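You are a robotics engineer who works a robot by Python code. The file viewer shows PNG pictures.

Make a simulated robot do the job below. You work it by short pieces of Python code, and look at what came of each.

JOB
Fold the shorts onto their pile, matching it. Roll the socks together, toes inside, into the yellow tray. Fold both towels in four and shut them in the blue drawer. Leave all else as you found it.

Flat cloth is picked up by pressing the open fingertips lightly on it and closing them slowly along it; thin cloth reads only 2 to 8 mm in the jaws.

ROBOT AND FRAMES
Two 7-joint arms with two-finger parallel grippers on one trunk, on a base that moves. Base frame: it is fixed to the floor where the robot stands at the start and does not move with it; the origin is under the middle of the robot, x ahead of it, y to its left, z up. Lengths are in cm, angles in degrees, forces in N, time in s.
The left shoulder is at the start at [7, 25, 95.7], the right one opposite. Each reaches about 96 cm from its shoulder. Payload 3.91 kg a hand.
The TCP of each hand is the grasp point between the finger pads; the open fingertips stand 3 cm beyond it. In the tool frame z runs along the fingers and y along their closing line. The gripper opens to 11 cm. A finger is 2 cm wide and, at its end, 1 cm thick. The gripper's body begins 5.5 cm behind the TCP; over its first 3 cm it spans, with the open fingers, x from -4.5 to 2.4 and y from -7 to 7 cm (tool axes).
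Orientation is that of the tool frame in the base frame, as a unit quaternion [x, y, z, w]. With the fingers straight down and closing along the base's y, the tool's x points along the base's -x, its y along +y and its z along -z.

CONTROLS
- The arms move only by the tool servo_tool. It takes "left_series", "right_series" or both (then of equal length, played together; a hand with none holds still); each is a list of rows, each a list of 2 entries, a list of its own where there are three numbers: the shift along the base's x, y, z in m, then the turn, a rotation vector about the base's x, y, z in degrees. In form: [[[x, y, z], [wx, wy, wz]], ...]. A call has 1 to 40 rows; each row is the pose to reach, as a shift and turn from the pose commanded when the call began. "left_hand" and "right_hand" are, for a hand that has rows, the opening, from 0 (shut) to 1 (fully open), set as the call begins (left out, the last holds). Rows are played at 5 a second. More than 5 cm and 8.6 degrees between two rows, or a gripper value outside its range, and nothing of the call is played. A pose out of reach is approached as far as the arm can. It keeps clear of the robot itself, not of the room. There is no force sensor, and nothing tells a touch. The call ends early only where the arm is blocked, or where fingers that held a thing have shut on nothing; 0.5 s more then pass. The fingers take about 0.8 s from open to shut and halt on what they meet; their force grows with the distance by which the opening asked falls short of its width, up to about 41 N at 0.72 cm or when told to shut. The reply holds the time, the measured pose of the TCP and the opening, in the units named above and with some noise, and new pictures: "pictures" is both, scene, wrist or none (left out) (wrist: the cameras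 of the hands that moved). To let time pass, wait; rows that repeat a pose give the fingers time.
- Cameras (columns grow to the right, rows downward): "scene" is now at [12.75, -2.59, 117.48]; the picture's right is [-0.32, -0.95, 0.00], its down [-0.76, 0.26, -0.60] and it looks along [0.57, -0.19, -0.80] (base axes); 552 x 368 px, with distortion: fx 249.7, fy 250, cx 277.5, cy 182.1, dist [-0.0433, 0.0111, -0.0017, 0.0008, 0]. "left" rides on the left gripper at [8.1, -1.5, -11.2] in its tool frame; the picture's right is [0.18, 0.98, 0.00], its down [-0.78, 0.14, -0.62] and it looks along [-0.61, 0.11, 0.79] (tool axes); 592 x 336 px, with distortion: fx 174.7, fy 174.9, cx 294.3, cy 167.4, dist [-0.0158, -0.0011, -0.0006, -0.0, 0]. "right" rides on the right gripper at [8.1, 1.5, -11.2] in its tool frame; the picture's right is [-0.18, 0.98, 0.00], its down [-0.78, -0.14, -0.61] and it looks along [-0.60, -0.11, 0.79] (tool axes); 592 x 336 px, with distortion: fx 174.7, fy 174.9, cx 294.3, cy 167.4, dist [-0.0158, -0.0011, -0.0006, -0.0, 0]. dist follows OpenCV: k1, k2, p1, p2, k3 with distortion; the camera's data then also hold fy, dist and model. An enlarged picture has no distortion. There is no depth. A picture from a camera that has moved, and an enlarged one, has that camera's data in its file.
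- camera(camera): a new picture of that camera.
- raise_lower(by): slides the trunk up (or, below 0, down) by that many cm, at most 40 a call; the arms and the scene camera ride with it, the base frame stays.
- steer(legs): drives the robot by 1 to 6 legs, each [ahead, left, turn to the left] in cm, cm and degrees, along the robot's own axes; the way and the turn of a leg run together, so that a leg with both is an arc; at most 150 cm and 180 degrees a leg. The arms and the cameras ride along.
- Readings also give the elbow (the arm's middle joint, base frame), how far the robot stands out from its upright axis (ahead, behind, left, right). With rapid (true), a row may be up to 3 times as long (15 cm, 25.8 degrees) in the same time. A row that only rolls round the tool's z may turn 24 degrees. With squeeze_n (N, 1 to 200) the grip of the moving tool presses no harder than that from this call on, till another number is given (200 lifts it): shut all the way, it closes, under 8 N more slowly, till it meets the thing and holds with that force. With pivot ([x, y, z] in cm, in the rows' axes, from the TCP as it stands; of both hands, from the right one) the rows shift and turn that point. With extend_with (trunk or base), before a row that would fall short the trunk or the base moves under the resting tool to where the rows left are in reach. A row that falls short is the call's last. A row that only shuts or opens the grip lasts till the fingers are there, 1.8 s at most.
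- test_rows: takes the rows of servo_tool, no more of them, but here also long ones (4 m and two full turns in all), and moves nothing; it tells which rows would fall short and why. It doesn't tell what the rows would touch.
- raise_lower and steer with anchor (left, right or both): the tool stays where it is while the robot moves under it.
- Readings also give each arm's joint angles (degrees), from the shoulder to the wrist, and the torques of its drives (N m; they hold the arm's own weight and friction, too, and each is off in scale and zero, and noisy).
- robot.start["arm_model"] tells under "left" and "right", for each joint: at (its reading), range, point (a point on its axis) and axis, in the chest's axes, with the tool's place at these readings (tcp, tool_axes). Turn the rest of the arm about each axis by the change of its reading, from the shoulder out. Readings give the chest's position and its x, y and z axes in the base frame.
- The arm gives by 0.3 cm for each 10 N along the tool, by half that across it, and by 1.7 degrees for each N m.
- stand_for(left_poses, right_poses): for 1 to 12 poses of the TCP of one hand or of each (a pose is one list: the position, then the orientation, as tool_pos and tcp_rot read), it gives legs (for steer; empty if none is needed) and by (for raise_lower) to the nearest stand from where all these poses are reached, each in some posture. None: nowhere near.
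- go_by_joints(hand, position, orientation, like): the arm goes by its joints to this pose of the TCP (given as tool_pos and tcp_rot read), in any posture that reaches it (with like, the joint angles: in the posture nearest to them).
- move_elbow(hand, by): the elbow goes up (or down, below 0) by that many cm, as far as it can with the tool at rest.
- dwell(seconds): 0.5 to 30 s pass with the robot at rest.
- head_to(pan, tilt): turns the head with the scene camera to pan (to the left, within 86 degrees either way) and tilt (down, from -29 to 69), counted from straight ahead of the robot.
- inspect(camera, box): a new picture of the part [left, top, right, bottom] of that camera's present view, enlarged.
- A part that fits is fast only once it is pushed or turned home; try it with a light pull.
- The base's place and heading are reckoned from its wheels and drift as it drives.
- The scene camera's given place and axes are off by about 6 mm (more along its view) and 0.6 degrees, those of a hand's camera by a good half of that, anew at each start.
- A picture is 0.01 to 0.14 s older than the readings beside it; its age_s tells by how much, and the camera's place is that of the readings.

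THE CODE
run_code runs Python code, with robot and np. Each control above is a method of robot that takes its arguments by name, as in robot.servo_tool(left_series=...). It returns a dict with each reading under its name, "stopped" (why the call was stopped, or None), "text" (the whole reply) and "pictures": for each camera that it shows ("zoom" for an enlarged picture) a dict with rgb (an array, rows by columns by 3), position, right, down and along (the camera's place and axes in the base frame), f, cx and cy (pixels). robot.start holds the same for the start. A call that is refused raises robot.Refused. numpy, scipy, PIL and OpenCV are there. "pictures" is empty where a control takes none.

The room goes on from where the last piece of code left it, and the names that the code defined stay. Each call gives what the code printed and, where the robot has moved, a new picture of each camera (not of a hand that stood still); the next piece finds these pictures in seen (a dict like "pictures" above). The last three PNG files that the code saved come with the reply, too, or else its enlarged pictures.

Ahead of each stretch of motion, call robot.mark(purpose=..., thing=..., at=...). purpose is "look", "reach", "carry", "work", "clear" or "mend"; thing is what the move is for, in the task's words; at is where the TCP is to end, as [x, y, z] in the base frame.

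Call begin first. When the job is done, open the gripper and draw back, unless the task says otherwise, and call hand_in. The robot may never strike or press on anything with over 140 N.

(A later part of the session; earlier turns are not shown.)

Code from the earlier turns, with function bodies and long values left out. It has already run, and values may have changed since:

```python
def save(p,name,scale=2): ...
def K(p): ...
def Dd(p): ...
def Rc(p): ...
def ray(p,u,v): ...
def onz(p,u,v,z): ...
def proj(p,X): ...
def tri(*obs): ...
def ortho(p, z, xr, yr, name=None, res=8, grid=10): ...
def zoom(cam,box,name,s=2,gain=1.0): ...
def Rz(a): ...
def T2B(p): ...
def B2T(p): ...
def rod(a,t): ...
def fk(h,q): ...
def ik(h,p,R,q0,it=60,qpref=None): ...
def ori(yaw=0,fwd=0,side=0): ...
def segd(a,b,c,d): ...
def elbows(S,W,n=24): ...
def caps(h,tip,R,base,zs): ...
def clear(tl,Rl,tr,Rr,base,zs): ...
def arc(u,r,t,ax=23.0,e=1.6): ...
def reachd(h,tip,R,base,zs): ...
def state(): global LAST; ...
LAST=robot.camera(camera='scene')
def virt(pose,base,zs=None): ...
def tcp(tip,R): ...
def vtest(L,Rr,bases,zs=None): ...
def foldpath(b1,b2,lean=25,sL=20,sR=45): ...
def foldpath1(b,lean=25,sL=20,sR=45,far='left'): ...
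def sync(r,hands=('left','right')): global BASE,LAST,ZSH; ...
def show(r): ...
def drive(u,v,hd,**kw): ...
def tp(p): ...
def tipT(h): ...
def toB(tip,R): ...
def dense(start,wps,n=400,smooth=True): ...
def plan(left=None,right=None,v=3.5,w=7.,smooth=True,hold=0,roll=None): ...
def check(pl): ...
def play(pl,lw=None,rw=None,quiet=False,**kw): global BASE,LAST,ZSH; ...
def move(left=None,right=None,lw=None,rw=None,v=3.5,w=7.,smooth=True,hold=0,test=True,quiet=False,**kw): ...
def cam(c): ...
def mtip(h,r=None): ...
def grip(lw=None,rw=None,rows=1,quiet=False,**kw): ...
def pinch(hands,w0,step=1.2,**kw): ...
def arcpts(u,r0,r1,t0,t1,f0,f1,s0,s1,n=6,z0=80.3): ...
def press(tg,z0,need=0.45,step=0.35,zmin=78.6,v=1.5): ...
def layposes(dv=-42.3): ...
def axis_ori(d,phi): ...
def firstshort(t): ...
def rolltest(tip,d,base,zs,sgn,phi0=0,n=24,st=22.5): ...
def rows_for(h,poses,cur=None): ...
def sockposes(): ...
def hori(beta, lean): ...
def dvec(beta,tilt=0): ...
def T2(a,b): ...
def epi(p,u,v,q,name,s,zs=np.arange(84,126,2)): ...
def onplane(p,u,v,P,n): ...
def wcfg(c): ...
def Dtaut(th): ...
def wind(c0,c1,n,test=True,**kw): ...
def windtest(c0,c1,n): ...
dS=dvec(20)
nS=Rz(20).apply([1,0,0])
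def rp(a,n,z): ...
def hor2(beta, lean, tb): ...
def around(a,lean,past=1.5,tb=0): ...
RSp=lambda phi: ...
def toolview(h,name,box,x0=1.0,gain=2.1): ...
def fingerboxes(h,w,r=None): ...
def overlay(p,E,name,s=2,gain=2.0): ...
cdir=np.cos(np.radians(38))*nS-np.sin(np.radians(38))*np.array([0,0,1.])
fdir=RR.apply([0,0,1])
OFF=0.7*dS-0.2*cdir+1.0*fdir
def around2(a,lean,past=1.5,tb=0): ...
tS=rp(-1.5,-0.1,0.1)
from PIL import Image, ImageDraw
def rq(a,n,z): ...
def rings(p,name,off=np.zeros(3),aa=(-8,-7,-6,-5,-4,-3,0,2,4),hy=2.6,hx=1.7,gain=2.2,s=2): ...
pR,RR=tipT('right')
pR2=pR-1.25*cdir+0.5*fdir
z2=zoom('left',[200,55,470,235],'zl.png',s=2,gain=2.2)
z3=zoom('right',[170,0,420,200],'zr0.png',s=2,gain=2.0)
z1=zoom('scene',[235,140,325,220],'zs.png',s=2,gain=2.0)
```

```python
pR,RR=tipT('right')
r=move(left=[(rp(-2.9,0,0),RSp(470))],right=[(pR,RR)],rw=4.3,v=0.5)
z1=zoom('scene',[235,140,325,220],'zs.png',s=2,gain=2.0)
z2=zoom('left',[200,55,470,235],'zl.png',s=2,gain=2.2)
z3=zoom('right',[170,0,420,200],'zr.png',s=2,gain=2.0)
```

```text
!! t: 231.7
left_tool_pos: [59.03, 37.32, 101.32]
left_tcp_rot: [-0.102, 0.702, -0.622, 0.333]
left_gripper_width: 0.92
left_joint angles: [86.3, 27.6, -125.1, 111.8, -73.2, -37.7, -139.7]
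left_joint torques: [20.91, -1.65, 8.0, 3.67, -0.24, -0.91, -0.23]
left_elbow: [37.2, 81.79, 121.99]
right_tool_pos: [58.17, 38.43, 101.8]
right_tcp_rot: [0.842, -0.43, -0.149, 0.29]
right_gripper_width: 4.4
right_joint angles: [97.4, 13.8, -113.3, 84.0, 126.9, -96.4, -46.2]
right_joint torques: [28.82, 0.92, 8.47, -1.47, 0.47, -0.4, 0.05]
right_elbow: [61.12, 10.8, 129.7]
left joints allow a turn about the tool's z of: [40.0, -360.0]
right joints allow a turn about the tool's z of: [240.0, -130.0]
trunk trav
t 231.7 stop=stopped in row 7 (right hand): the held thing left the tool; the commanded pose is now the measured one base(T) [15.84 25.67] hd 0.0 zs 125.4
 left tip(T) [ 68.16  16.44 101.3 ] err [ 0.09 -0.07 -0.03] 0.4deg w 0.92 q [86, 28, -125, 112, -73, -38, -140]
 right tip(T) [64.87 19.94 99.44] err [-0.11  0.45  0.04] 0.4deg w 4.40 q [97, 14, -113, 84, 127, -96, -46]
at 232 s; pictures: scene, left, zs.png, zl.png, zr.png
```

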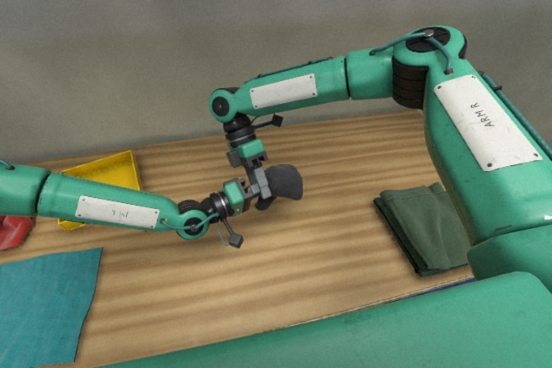

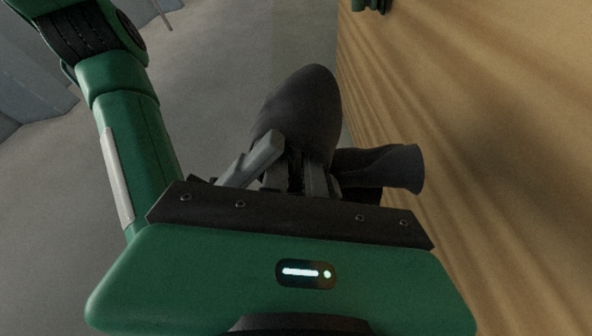

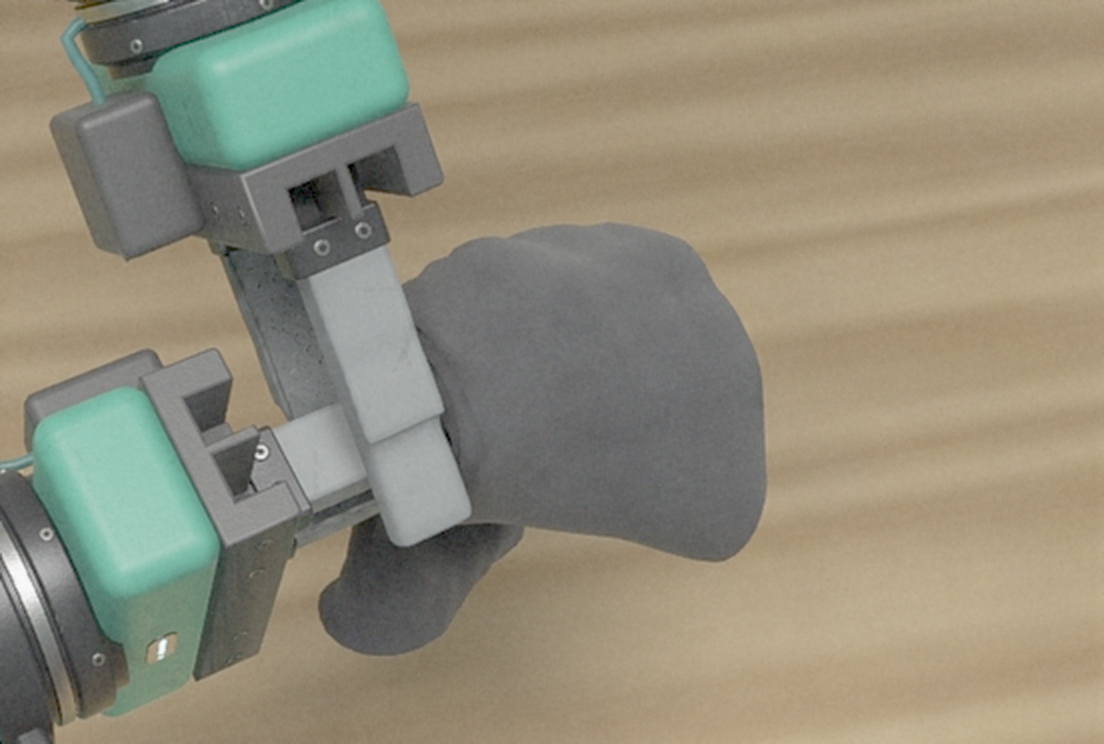

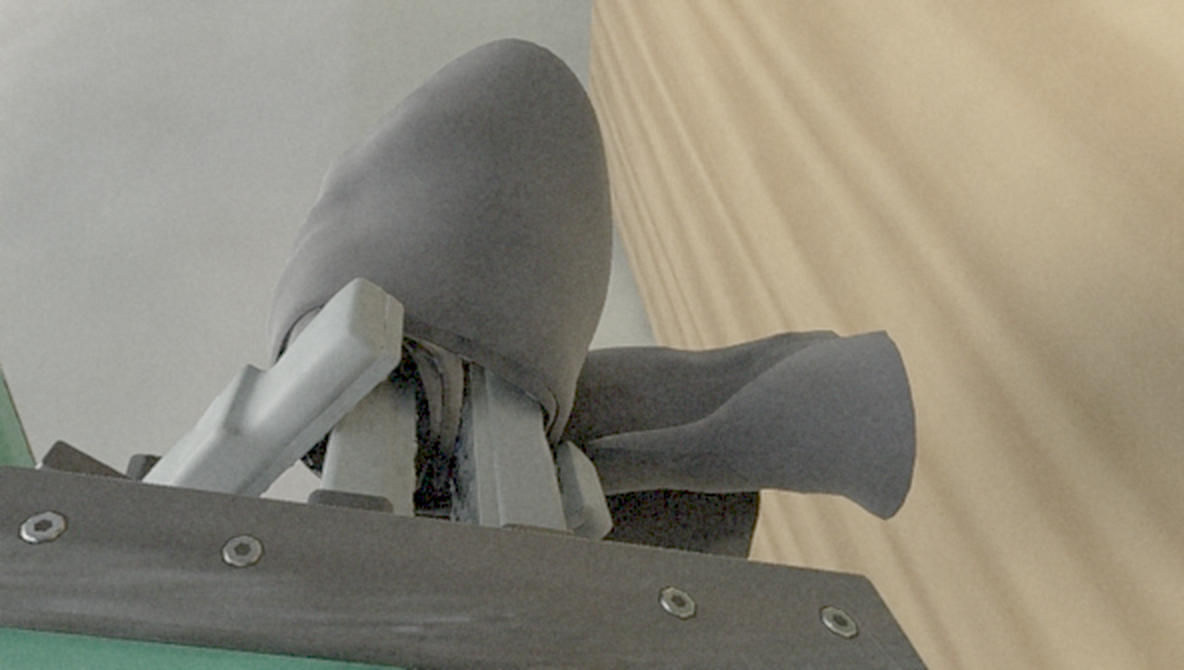

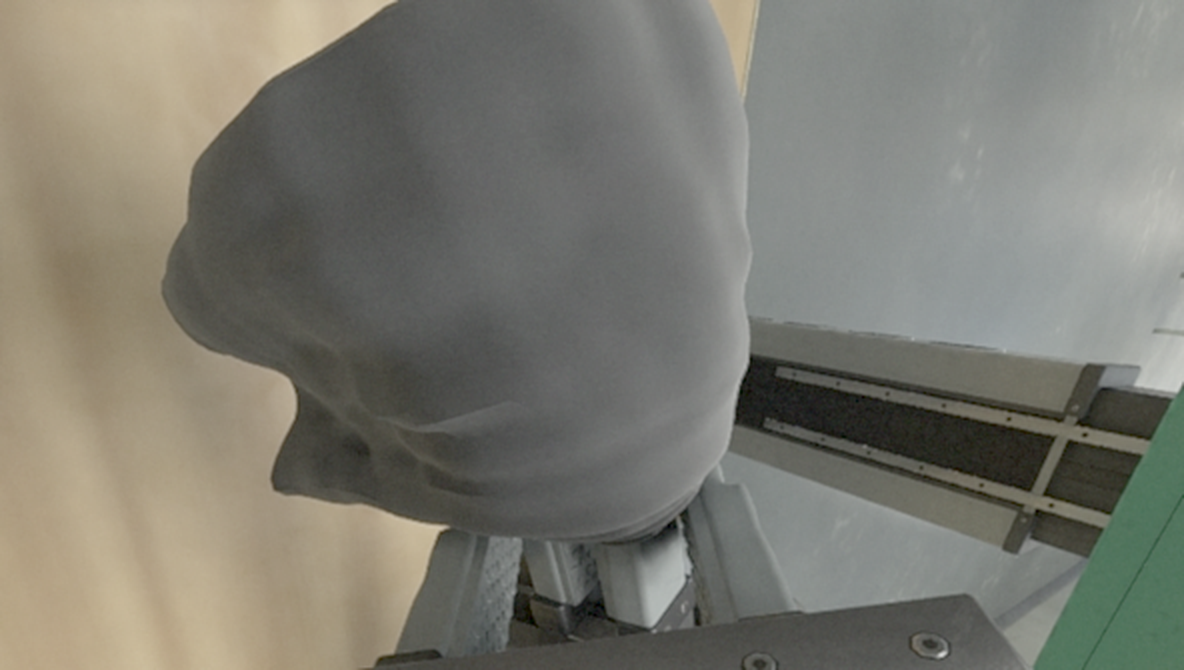

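```python
pR,RR=tipT('right'); print(pR,tipT('left')[0])
RR=hor2(20,-38,0)
r=move(left=[(rp(-4.0,0,0),RSp(470))],v=0.5)
z1=zoom('scene',[235,140,325,220],'zs.png',s=2,gain=2.0)
z2=zoom('left',[200,55,470,235],'zl.png',s=2,gain=2.2)
z3=zoom('right',[170,0,420,200],'zr.png',s=2,gain=2.0)
tS1=rp(-4.0,0,0)
rings(tp(z2),'a.png',aa=(-5,-4,-3,-2,0))
rings(tp(z3),'b.png',off=OFF,aa=(-5,-4,-3,-2,0,2,4))
rings(tp(z1),'c.png',aa=(-5,-4,-3,-2,0,2,4))
```

```text
[64.87 19.94 99.44] [ 68.16  16.44 101.3 ]
t 233.4 stop=None base(T) [15.84 25.67] hd 0.0 zs 125.4
 left tip(T) [ 67.78  17.2  101.45] err [ 0.08 -0.33  0.11] 0.3deg w 0.92 q [86, 29, -125, 113, -74, -38, -140]
 right tip(T) [64.67 20.2  99.51] err [-0.2   0.25  0.08] 0.3deg w 4.40 q [97, 14, -113, 84, 127, -96, -46]
at 234 s; pictures: scene, left, a.png, b.png, c.png
```

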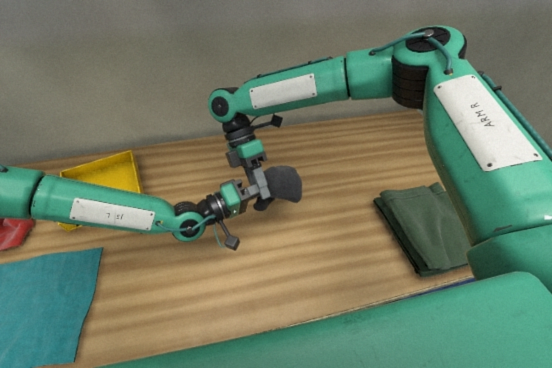

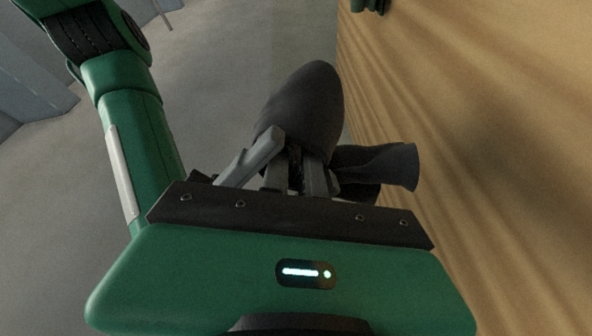

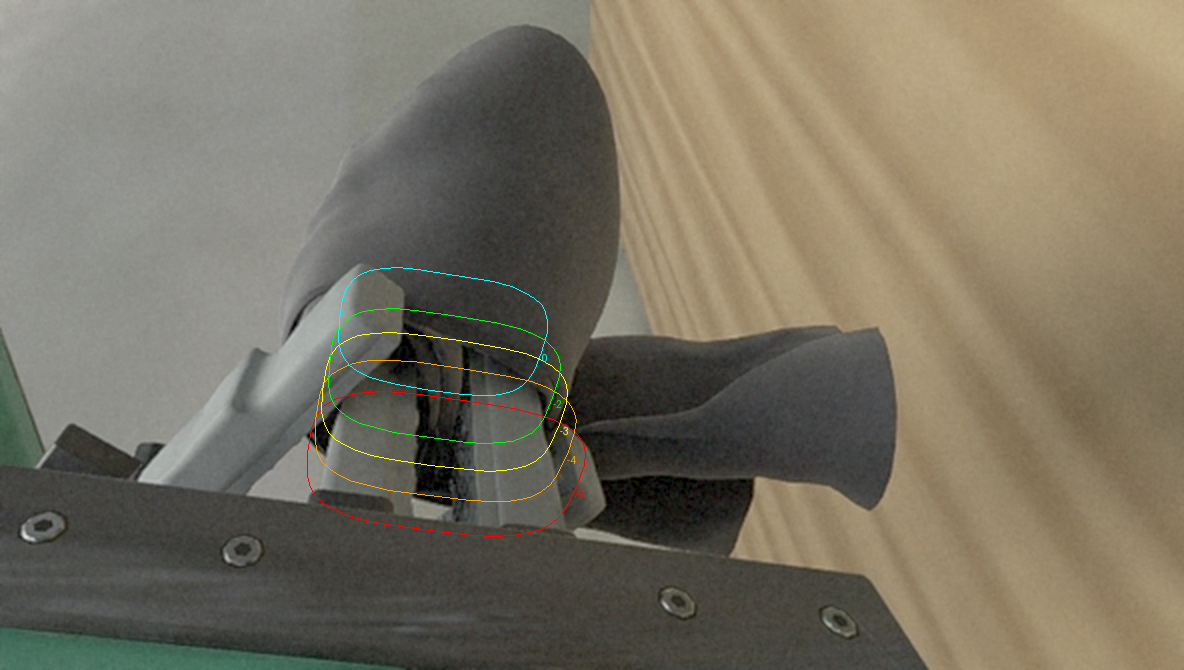

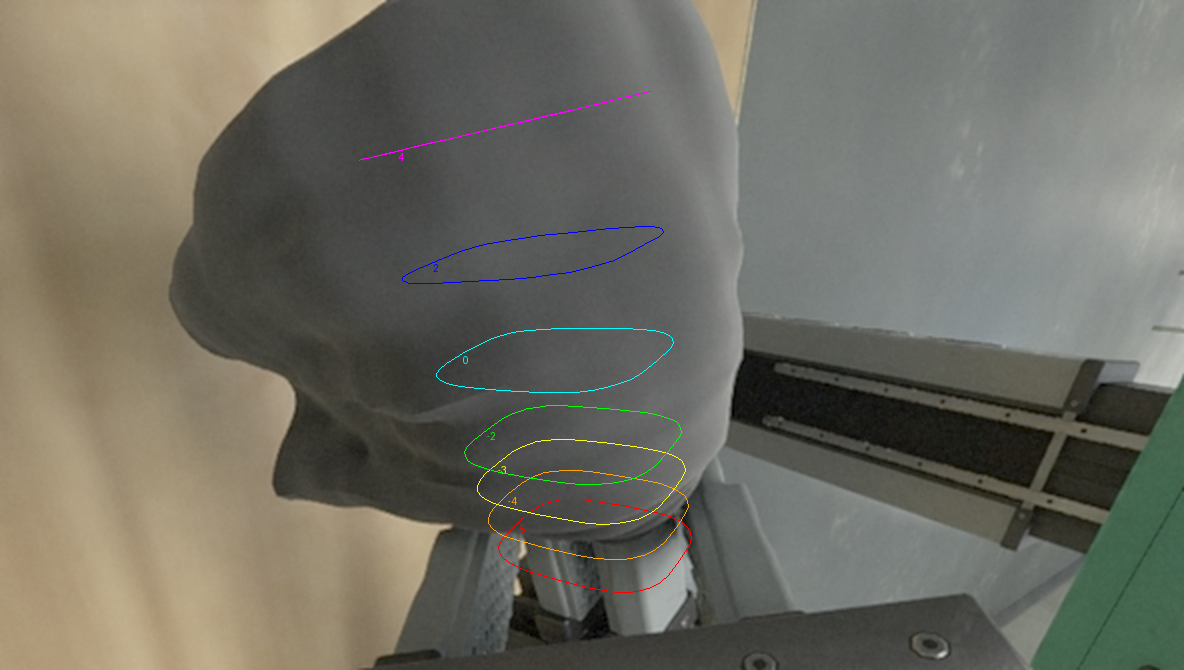

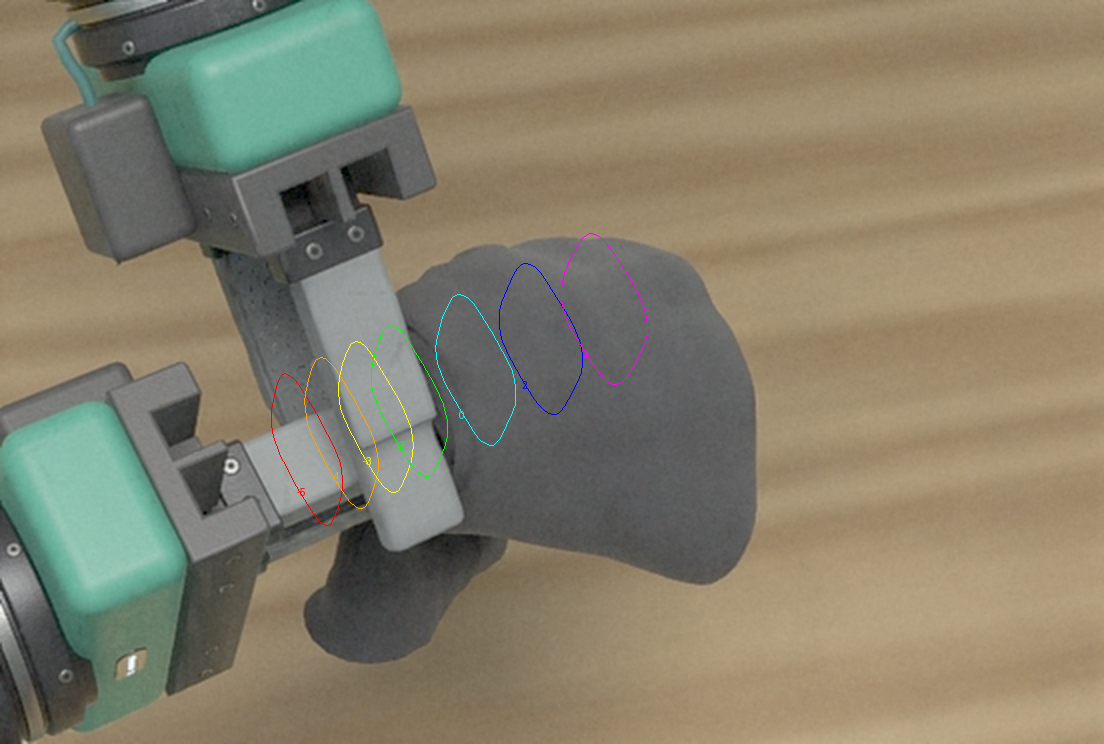

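```python
tS_old=tS.copy(); tS=rp(-4.0,0,0)
robot.mark(purpose='reach',thing='sock roll',at=list(T2B(around2(3.0,-38,1.5)[0])))
r=grip(lw=0,squeeze_n=12)
pR,_=tipT('right'); RR=hor2(20,-38,0)
print(around2(3.0,-38,1.5)[0], pR, (pR-around2(0,-38,0)[0])@np.array([dS,cdir,fdir]).T)
c0=around2(0,-38,0)[0]
def rr(a,c,f): return c0+a*dS+c*cdir+f*fdir
pl=plan(right=[(rr(-3.8,0.3,0.5),RR),(rr(-3.0,0.7,-1.5),RR),(rr(0,0.8,-2.3),RR),(rr(3.0,0.8,-1.2),RR)],v=1.2)
print(check(pl))
```

```text
!! t: 234.1
left_tool_pos: [58.23, 38.21, 101.44]
left_tcp_rot: [-0.1, 0.7, -0.623, 0.335]
left_gripper_width: 0.44
left_joint angles: [86.3, 29.2, -125.5, 113.1, -74.4, -37.9, -139.8]
left_joint torques: [19.82, -1.35, 7.69, 2.88, -0.25, -0.88, -0.18]
left_elbow: [36.51, 82.59, 122.0]
right_tool_pos: [58.11, 38.46, 101.82]
right_tcp_rot: [0.843, -0.43, -0.149, 0.288]
right_gripper_width: 4.32
right_joint angles: [97.4, 13.8, -113.3, 84.1, 126.9, -96.3, -46.2]
right_joint torques: [28.68, 2.79, 7.99, -1.2, 0.07, -0.82, 0.02]
right_elbow: [61.12, 10.7, 129.7]
left joints allow a turn about the tool's z of: [40.0, -360.0]
trunk travel left (down, up): [-68.9, 25.1]
robot x, y, heading: [8.0, 29.0
t 234.1 stop=stopped in row 1 (right hand): the held thing left the tool; the commanded pose is now the measured one base(T) [15.84 25.67] hd 0.0 zs 125.4
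 left tip(T) [ 67.64  17.51 101.44] err [-0.06 -0.02  0.09] 0.2deg w 0.44 q [86, 29, -126, 113, -74, -38, -140]
 right tip(T) [64.83 20.   99.45] err [-0.05  0.05  0.02] 0.3deg w 4.32 q [97, 14, -113, 84, 127, -96, -46]
[67.35 13.47 99.51] [64.87 19.94 99.44] [-3.93 -0.05  1.64]
every row is in reach
at 234 s; pictures: scene, left
```

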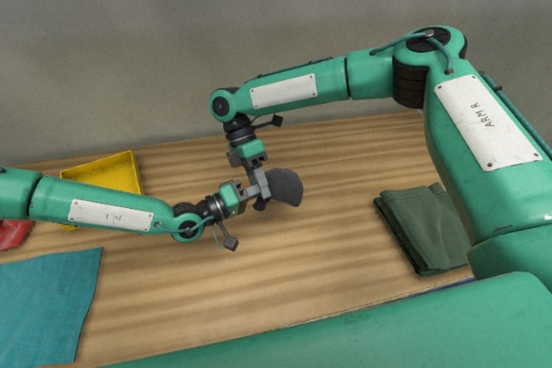

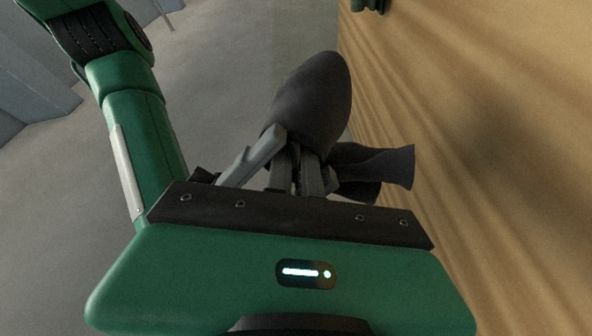

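```python
z1=zoom('scene',[235,140,325,220],'zs.png',s=2,gain=2.0)
z2=zoom('left',[200,40,470,220],'zl.png',s=2,gain=2.2)
z3=zoom('right',[170,0,420,200],'zr.png',s=2,gain=2.0)
rings(tp(z2),'a.png',aa=(-5,-4,-3,-2,0))
rings(tp(z3),'b.png',off=OFF,aa=(-5,-4,-3,-2,0,2,4))
rings(tp(z1),'c.png',aa=(-5,-4,-3,-2,0,2,4))
```

```text
at 235 s; pictures: a.png, b.png, c.png
```

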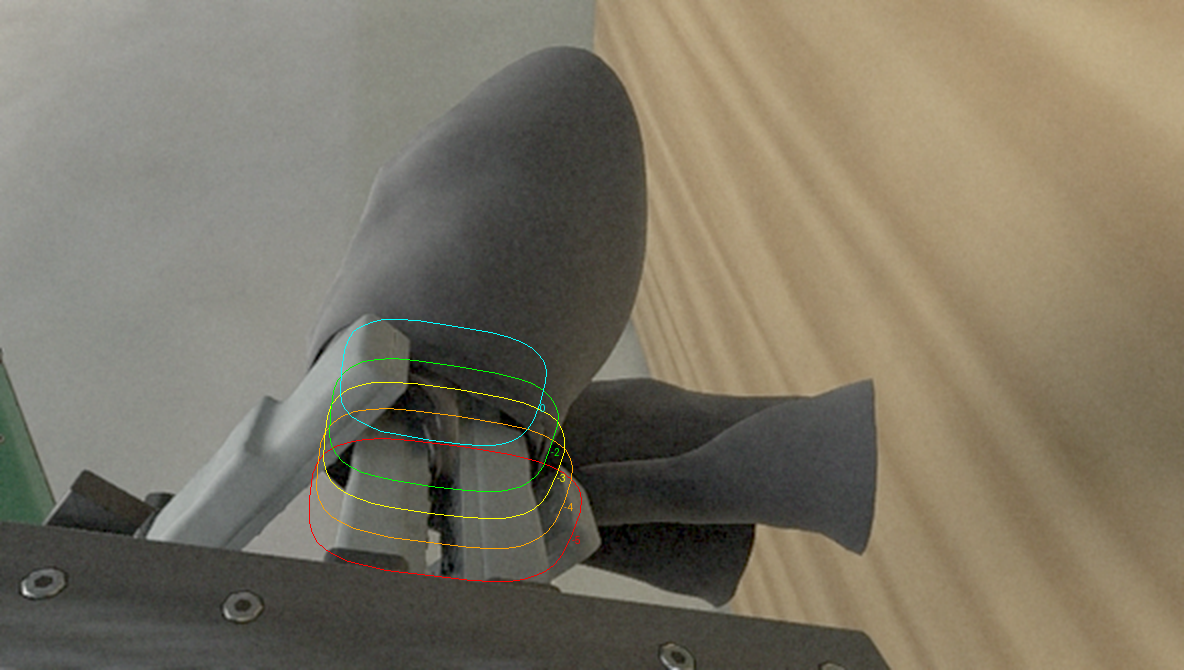

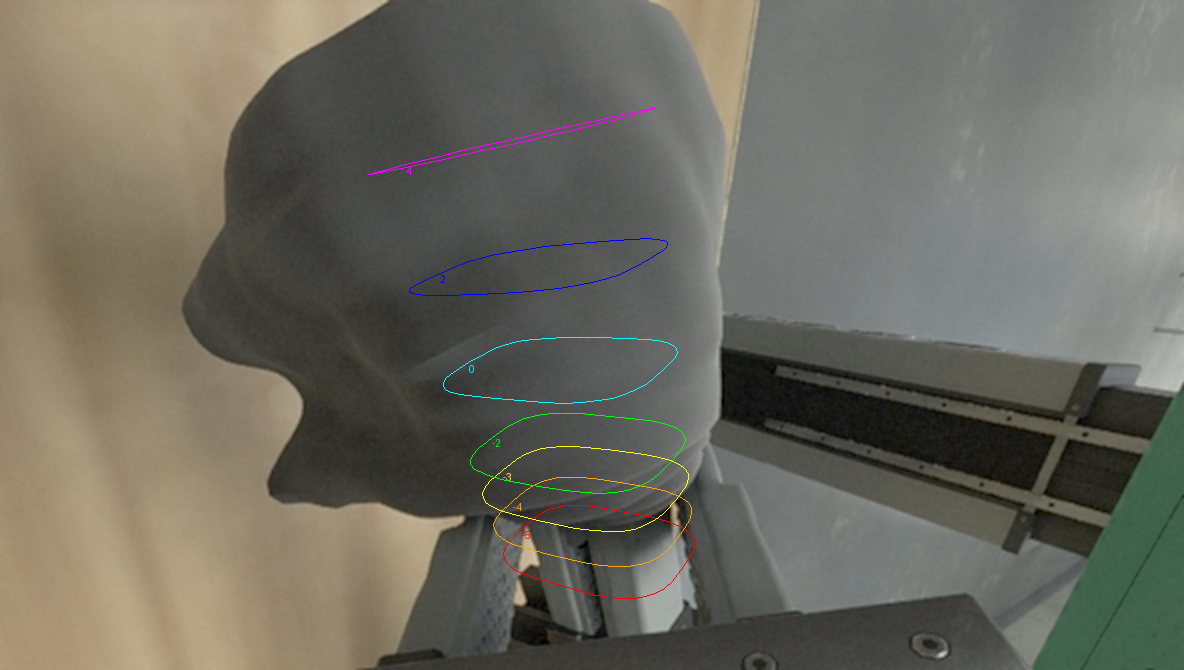

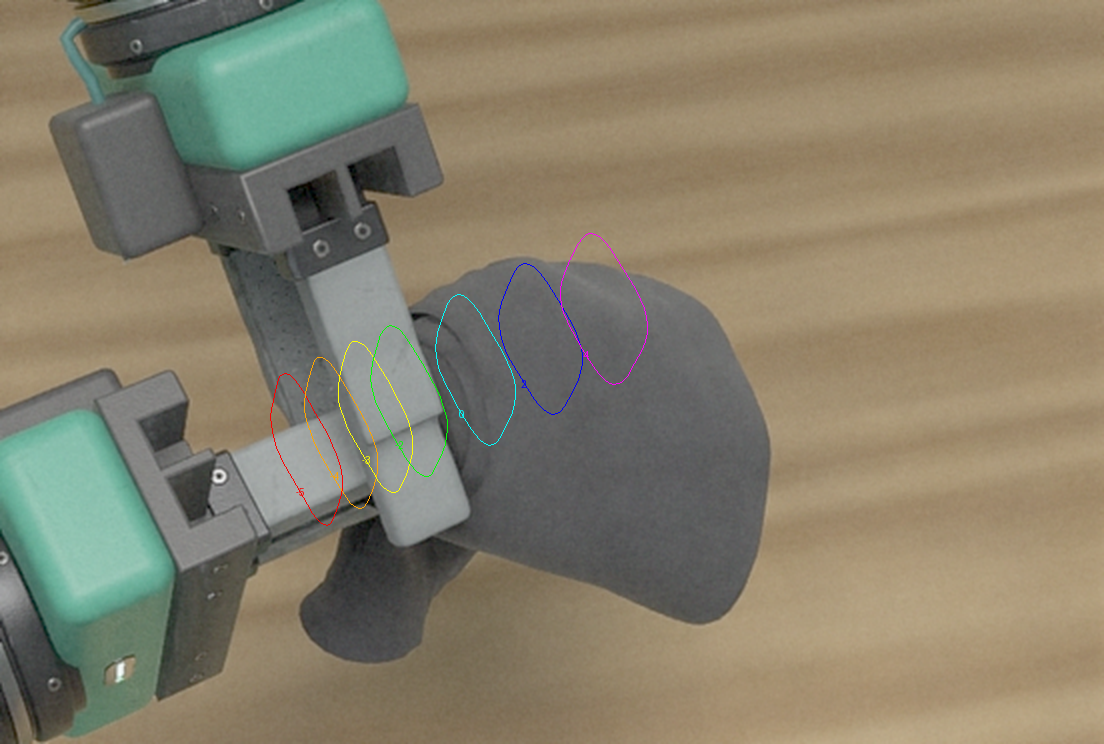

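```python
from scipy.spatial.transform import Rotation as Rot
def ltilt(deg,back=0):
    Q=Rot.from_rotvec(-nS*np.radians(deg)); piv=rp(-1.5,0,0)
    Rn=Q*RSp(470); d=Q.apply(dS)
    return (piv+(1.5-back)*d,Rn)
print(ltilt(15), )
RR=hor2(20,-38,0)
pl=plan(left=[ltilt(6),ltilt(13),ltilt(15),ltilt(15)],right=[(rr(-3.9,0.1,0.9),RR),(rr(-3.2,0.3,-1.5),RR),(rr(0,0.3,-2.6),RR),(rr(3.0,0.3,-1.8),RR)],v=1.0,w=3.0)
print(check(pl))
r=play(pl,rw=11,squeeze_n=25)
z1=zoom('scene',[235,130,340,220],'zs.png',s=2,gain=2.0)
z2=zoom('left',[200,30,470,210],'zl.png',s=2,gain=2.2)
z3=zoom('right',[130,40,460,260],'zr.png',s=2,gain=2.0)
```

```text
(array([ 67.68,  17.58, 101.74]), Rotation.from_matrix(array([[-0.85,  0.4 ,  0.33],
                            [-0.4 , -0.11, -0.91],
                            [-0.33, -0.91,  0.26]])))
every row is in reach
t 237.7 stop=None base(T) [15.84 25.67] hd 0.0 zs 125.5
 left tip(T) [ 67.7   17.53 101.72] err [ 0.02 -0.05 -0.  ] 0.4deg w 0.40 q [78, 28, -123, 107, -90, -51, -131]
 right tip(T) [ 69.43  14.3  101.92] err [-0.08  0.03  0.02] 0.3deg w 11.00 q [99, 18, -113, 79, 125, -103, -54]
at 239 s; pictures: scene, right, left, zs.png, zl.png, zr.png
```

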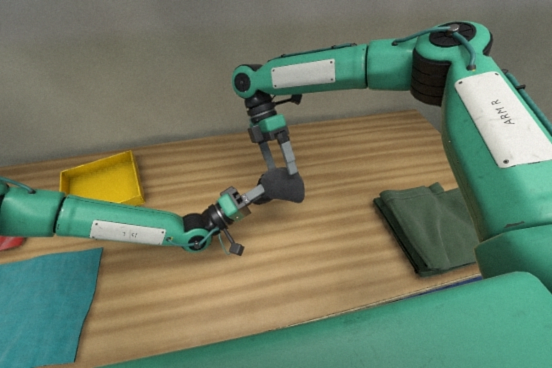

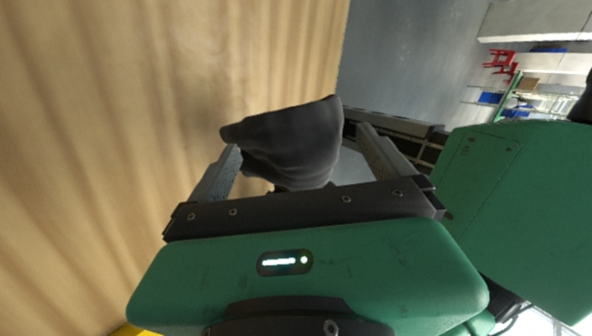

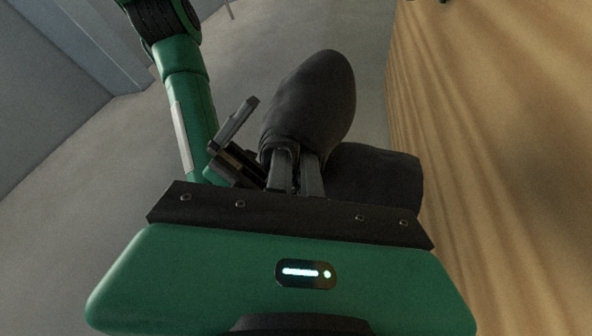

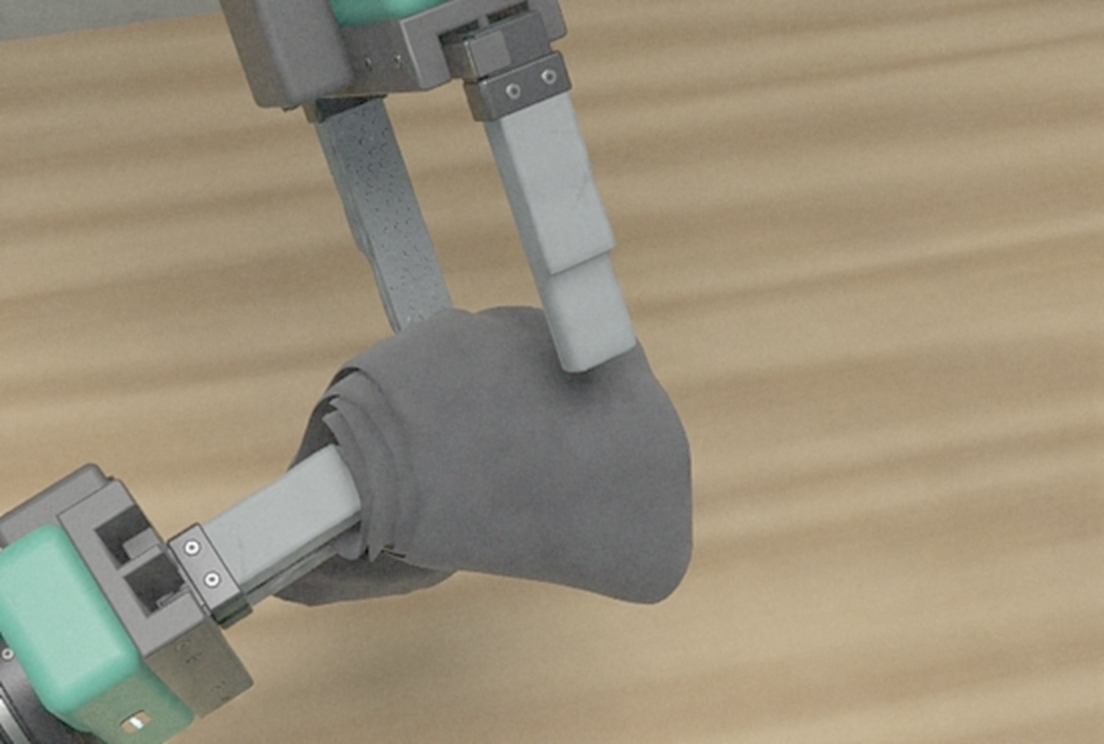

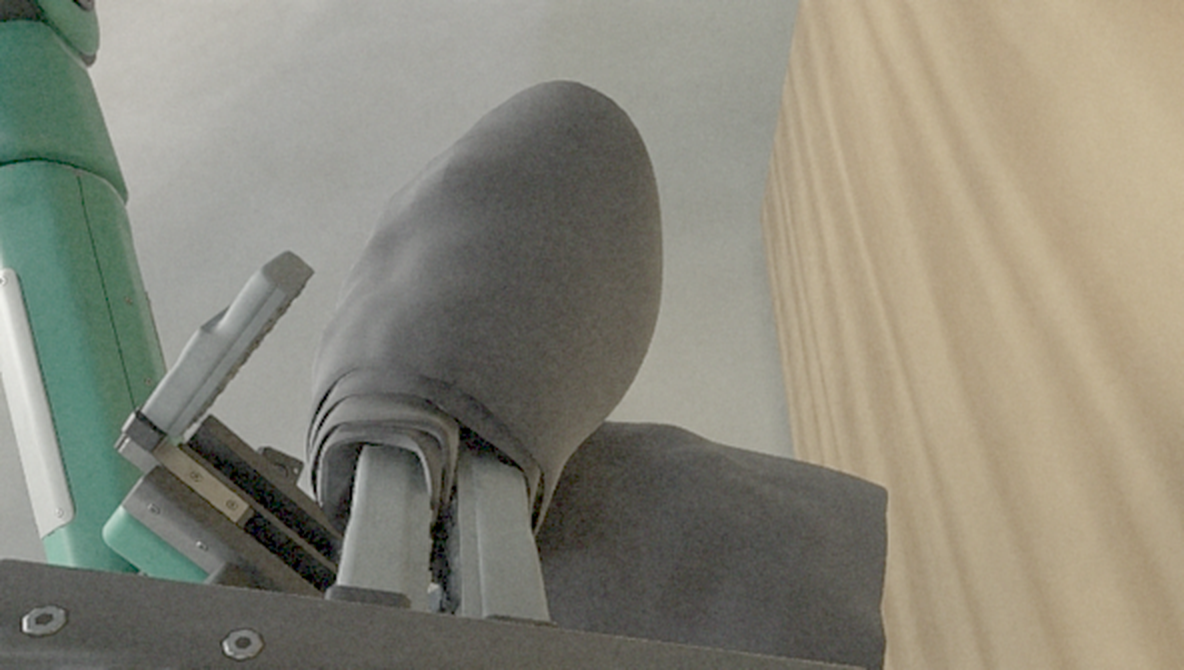

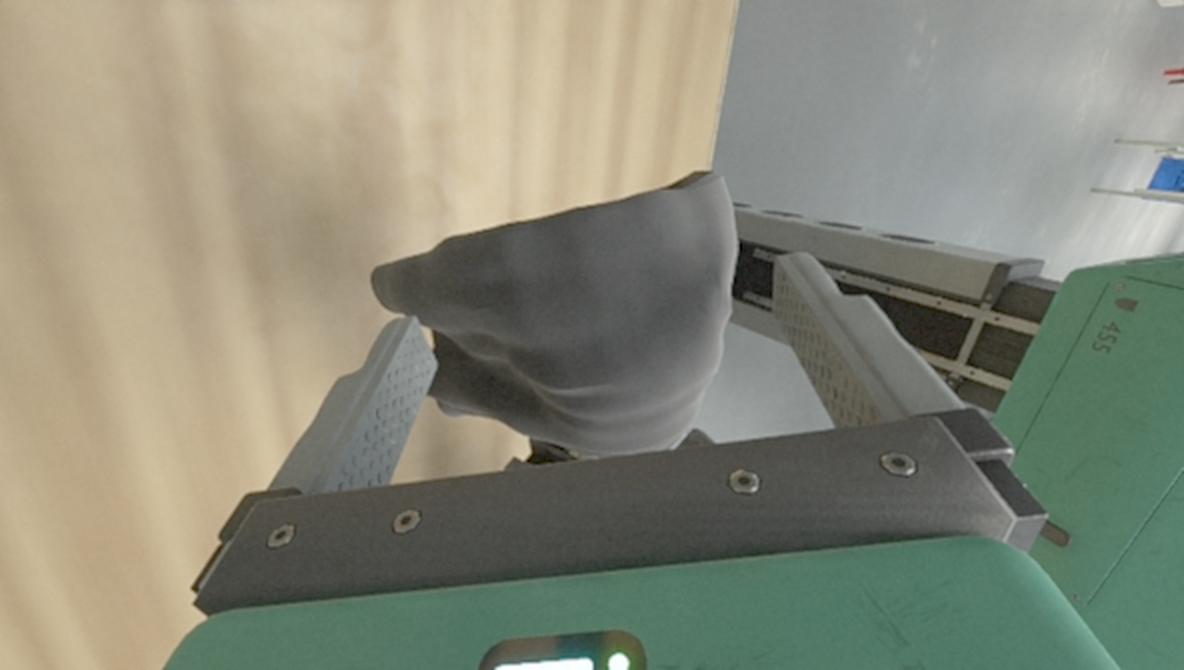

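```python
def fbox(tip,R,w,L=6.7,th=1.0):
    E=[]; X,Y,Z=R.as_matrix().T
    for s in (1,-1):
        c=[tip+sx*X+s*(w/2+ty)*Y-lz*Z for sx in (-1,1) for ty in (0,th) for lz in (0,L)]
        for i in range(8):
            for j in range(i+1,8):
                if bin(i^j).count('1')==1: E.append((c[i],c[j]))
    return E
def drawE(p,sets,name,s=2,gain=2.2):
    im=Image.fromarray(np.clip(255*(p['rgb']/255.)**(1/gain*1.3),0,255).astype(np.uint8)); im=im.resize((im.width*s,im.height*s),Image.LANCZOS); d=ImageDraw.Draw(im)
    for E,c in sets:
        for a,b in E:
            q=proj(p,np.linspace(a,b,6))*s+(s-1)/2
            d.line([tuple(x) for x in q],fill=c,width=1)
    im.save(name)
tl,Rl=tipT('left'); tr,Rr_=tipT('right')
cand=rr(2.4,0.0,3.0)
sets=[(fbox(tl,Rl,0.4),'lime'),(fbox(tr,Rr_,11),'cyan'),(fbox(cand,Rr_,2.2),'red')]
drawE(tp(z1),sets,'a.png'); drawE(tp(z2),sets,'b.png'); drawE(tp(z3),sets,'c.png')
```

```text
at 239 s; pictures: a.png, b.png, c.png
```

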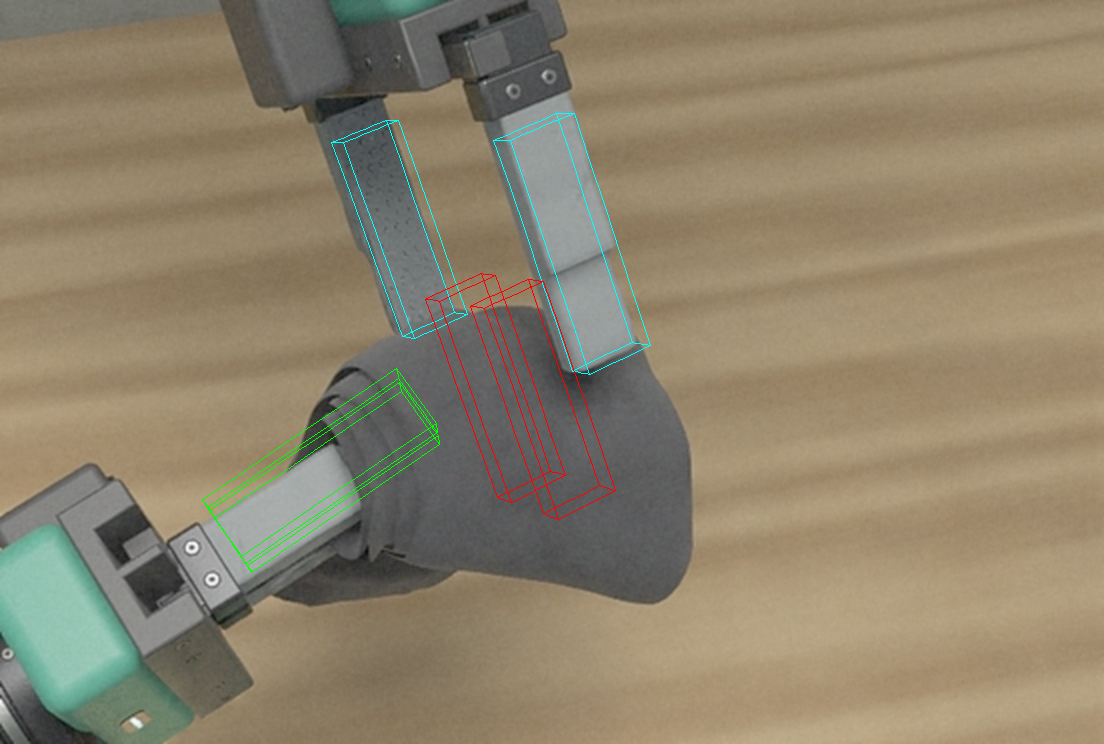

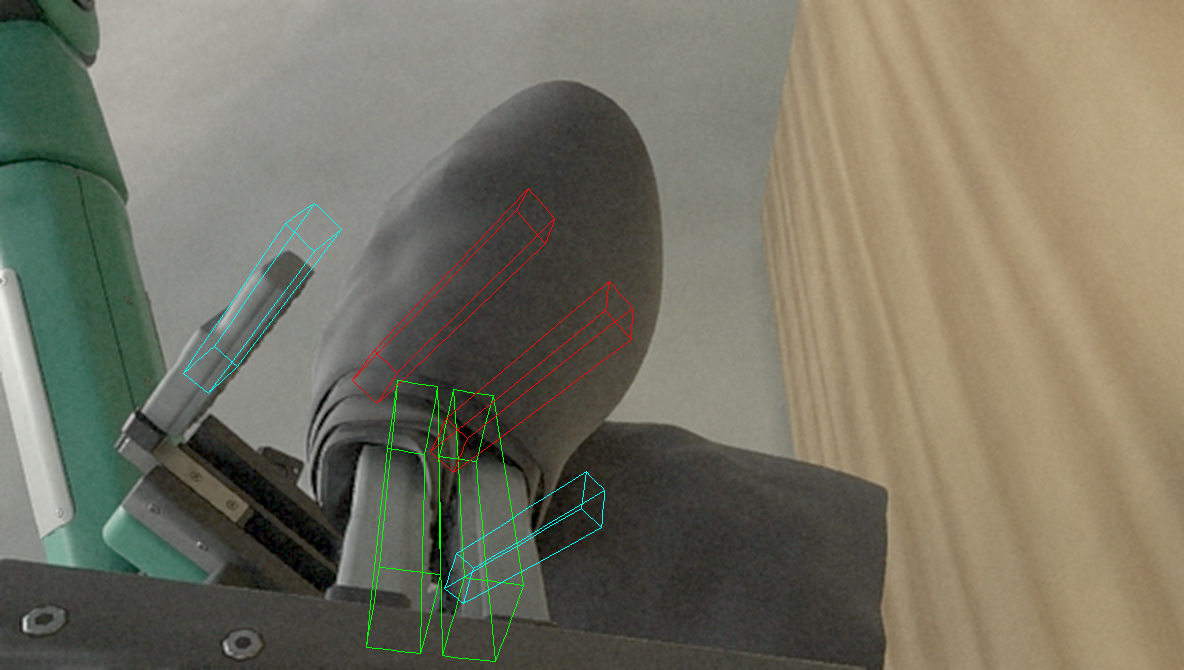

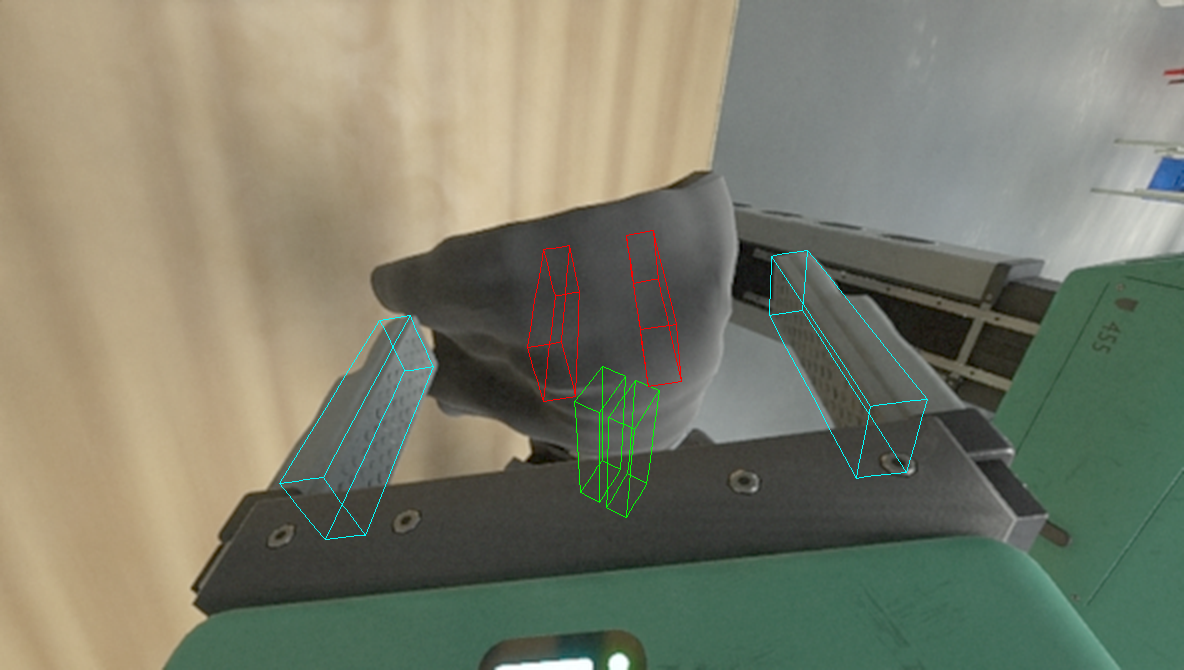

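```python
robot.mark(purpose='reach',thing='sock roll',at=list(T2B(rr(2.4,0.1,2.8))))
r=move(right=[(rr(2.6,0.4,0.8),RR),(rr(2.4,0.1,2.8),RR)],v=1.5)
r=grip(rw=0,squeeze_n=7.5)
print(LAST['right_gripper_width'])
z1=zoom('scene',[235,130,340,220],'zs.png',s=2,gain=2.0)
z2=zoom('left',[200,30,470,210],'zl.png',s=2,gain=2.2)
z3=zoom('right',[130,40,460,260],'zr.png',s=2,gain=2.0)
```

```text
t 239.9 stop=None base(T) [15.84 25.67] hd 0.0 zs 125.4
 left tip(T) [ 67.7   17.53 101.72] err [ 0.02 -0.05 -0.  ] 0.4deg w 0.40 q [78, 28, -123, 107, -90, -51, -131]
 right tip(T) [66.36 13.73 98.51] err [-0.08 -0.06  0.05] 0.2deg w 11.00 q [97, 20, -115, 85, 124, -98, -51]
t 245.5 stop=None base(T) [15.84 25.67] hd 0.0 zs 125.4
 left tip(T) [ 67.78  17.61 101.66] err [ 0.08  0.03 -0.04] 0.8deg w 0.40 q [78, 28, -123, 107, -90, -50, -132]
 right tip(T) [66.35 13.78 98.56] err [-0.08 -0.01  0.1 ] 0.1deg w 3.00 q [98, 20, -115, 85, 124, -98, -51]
3.0
at 246 s; pictures: scene, right, zs.png, zl.png, zr.png
```

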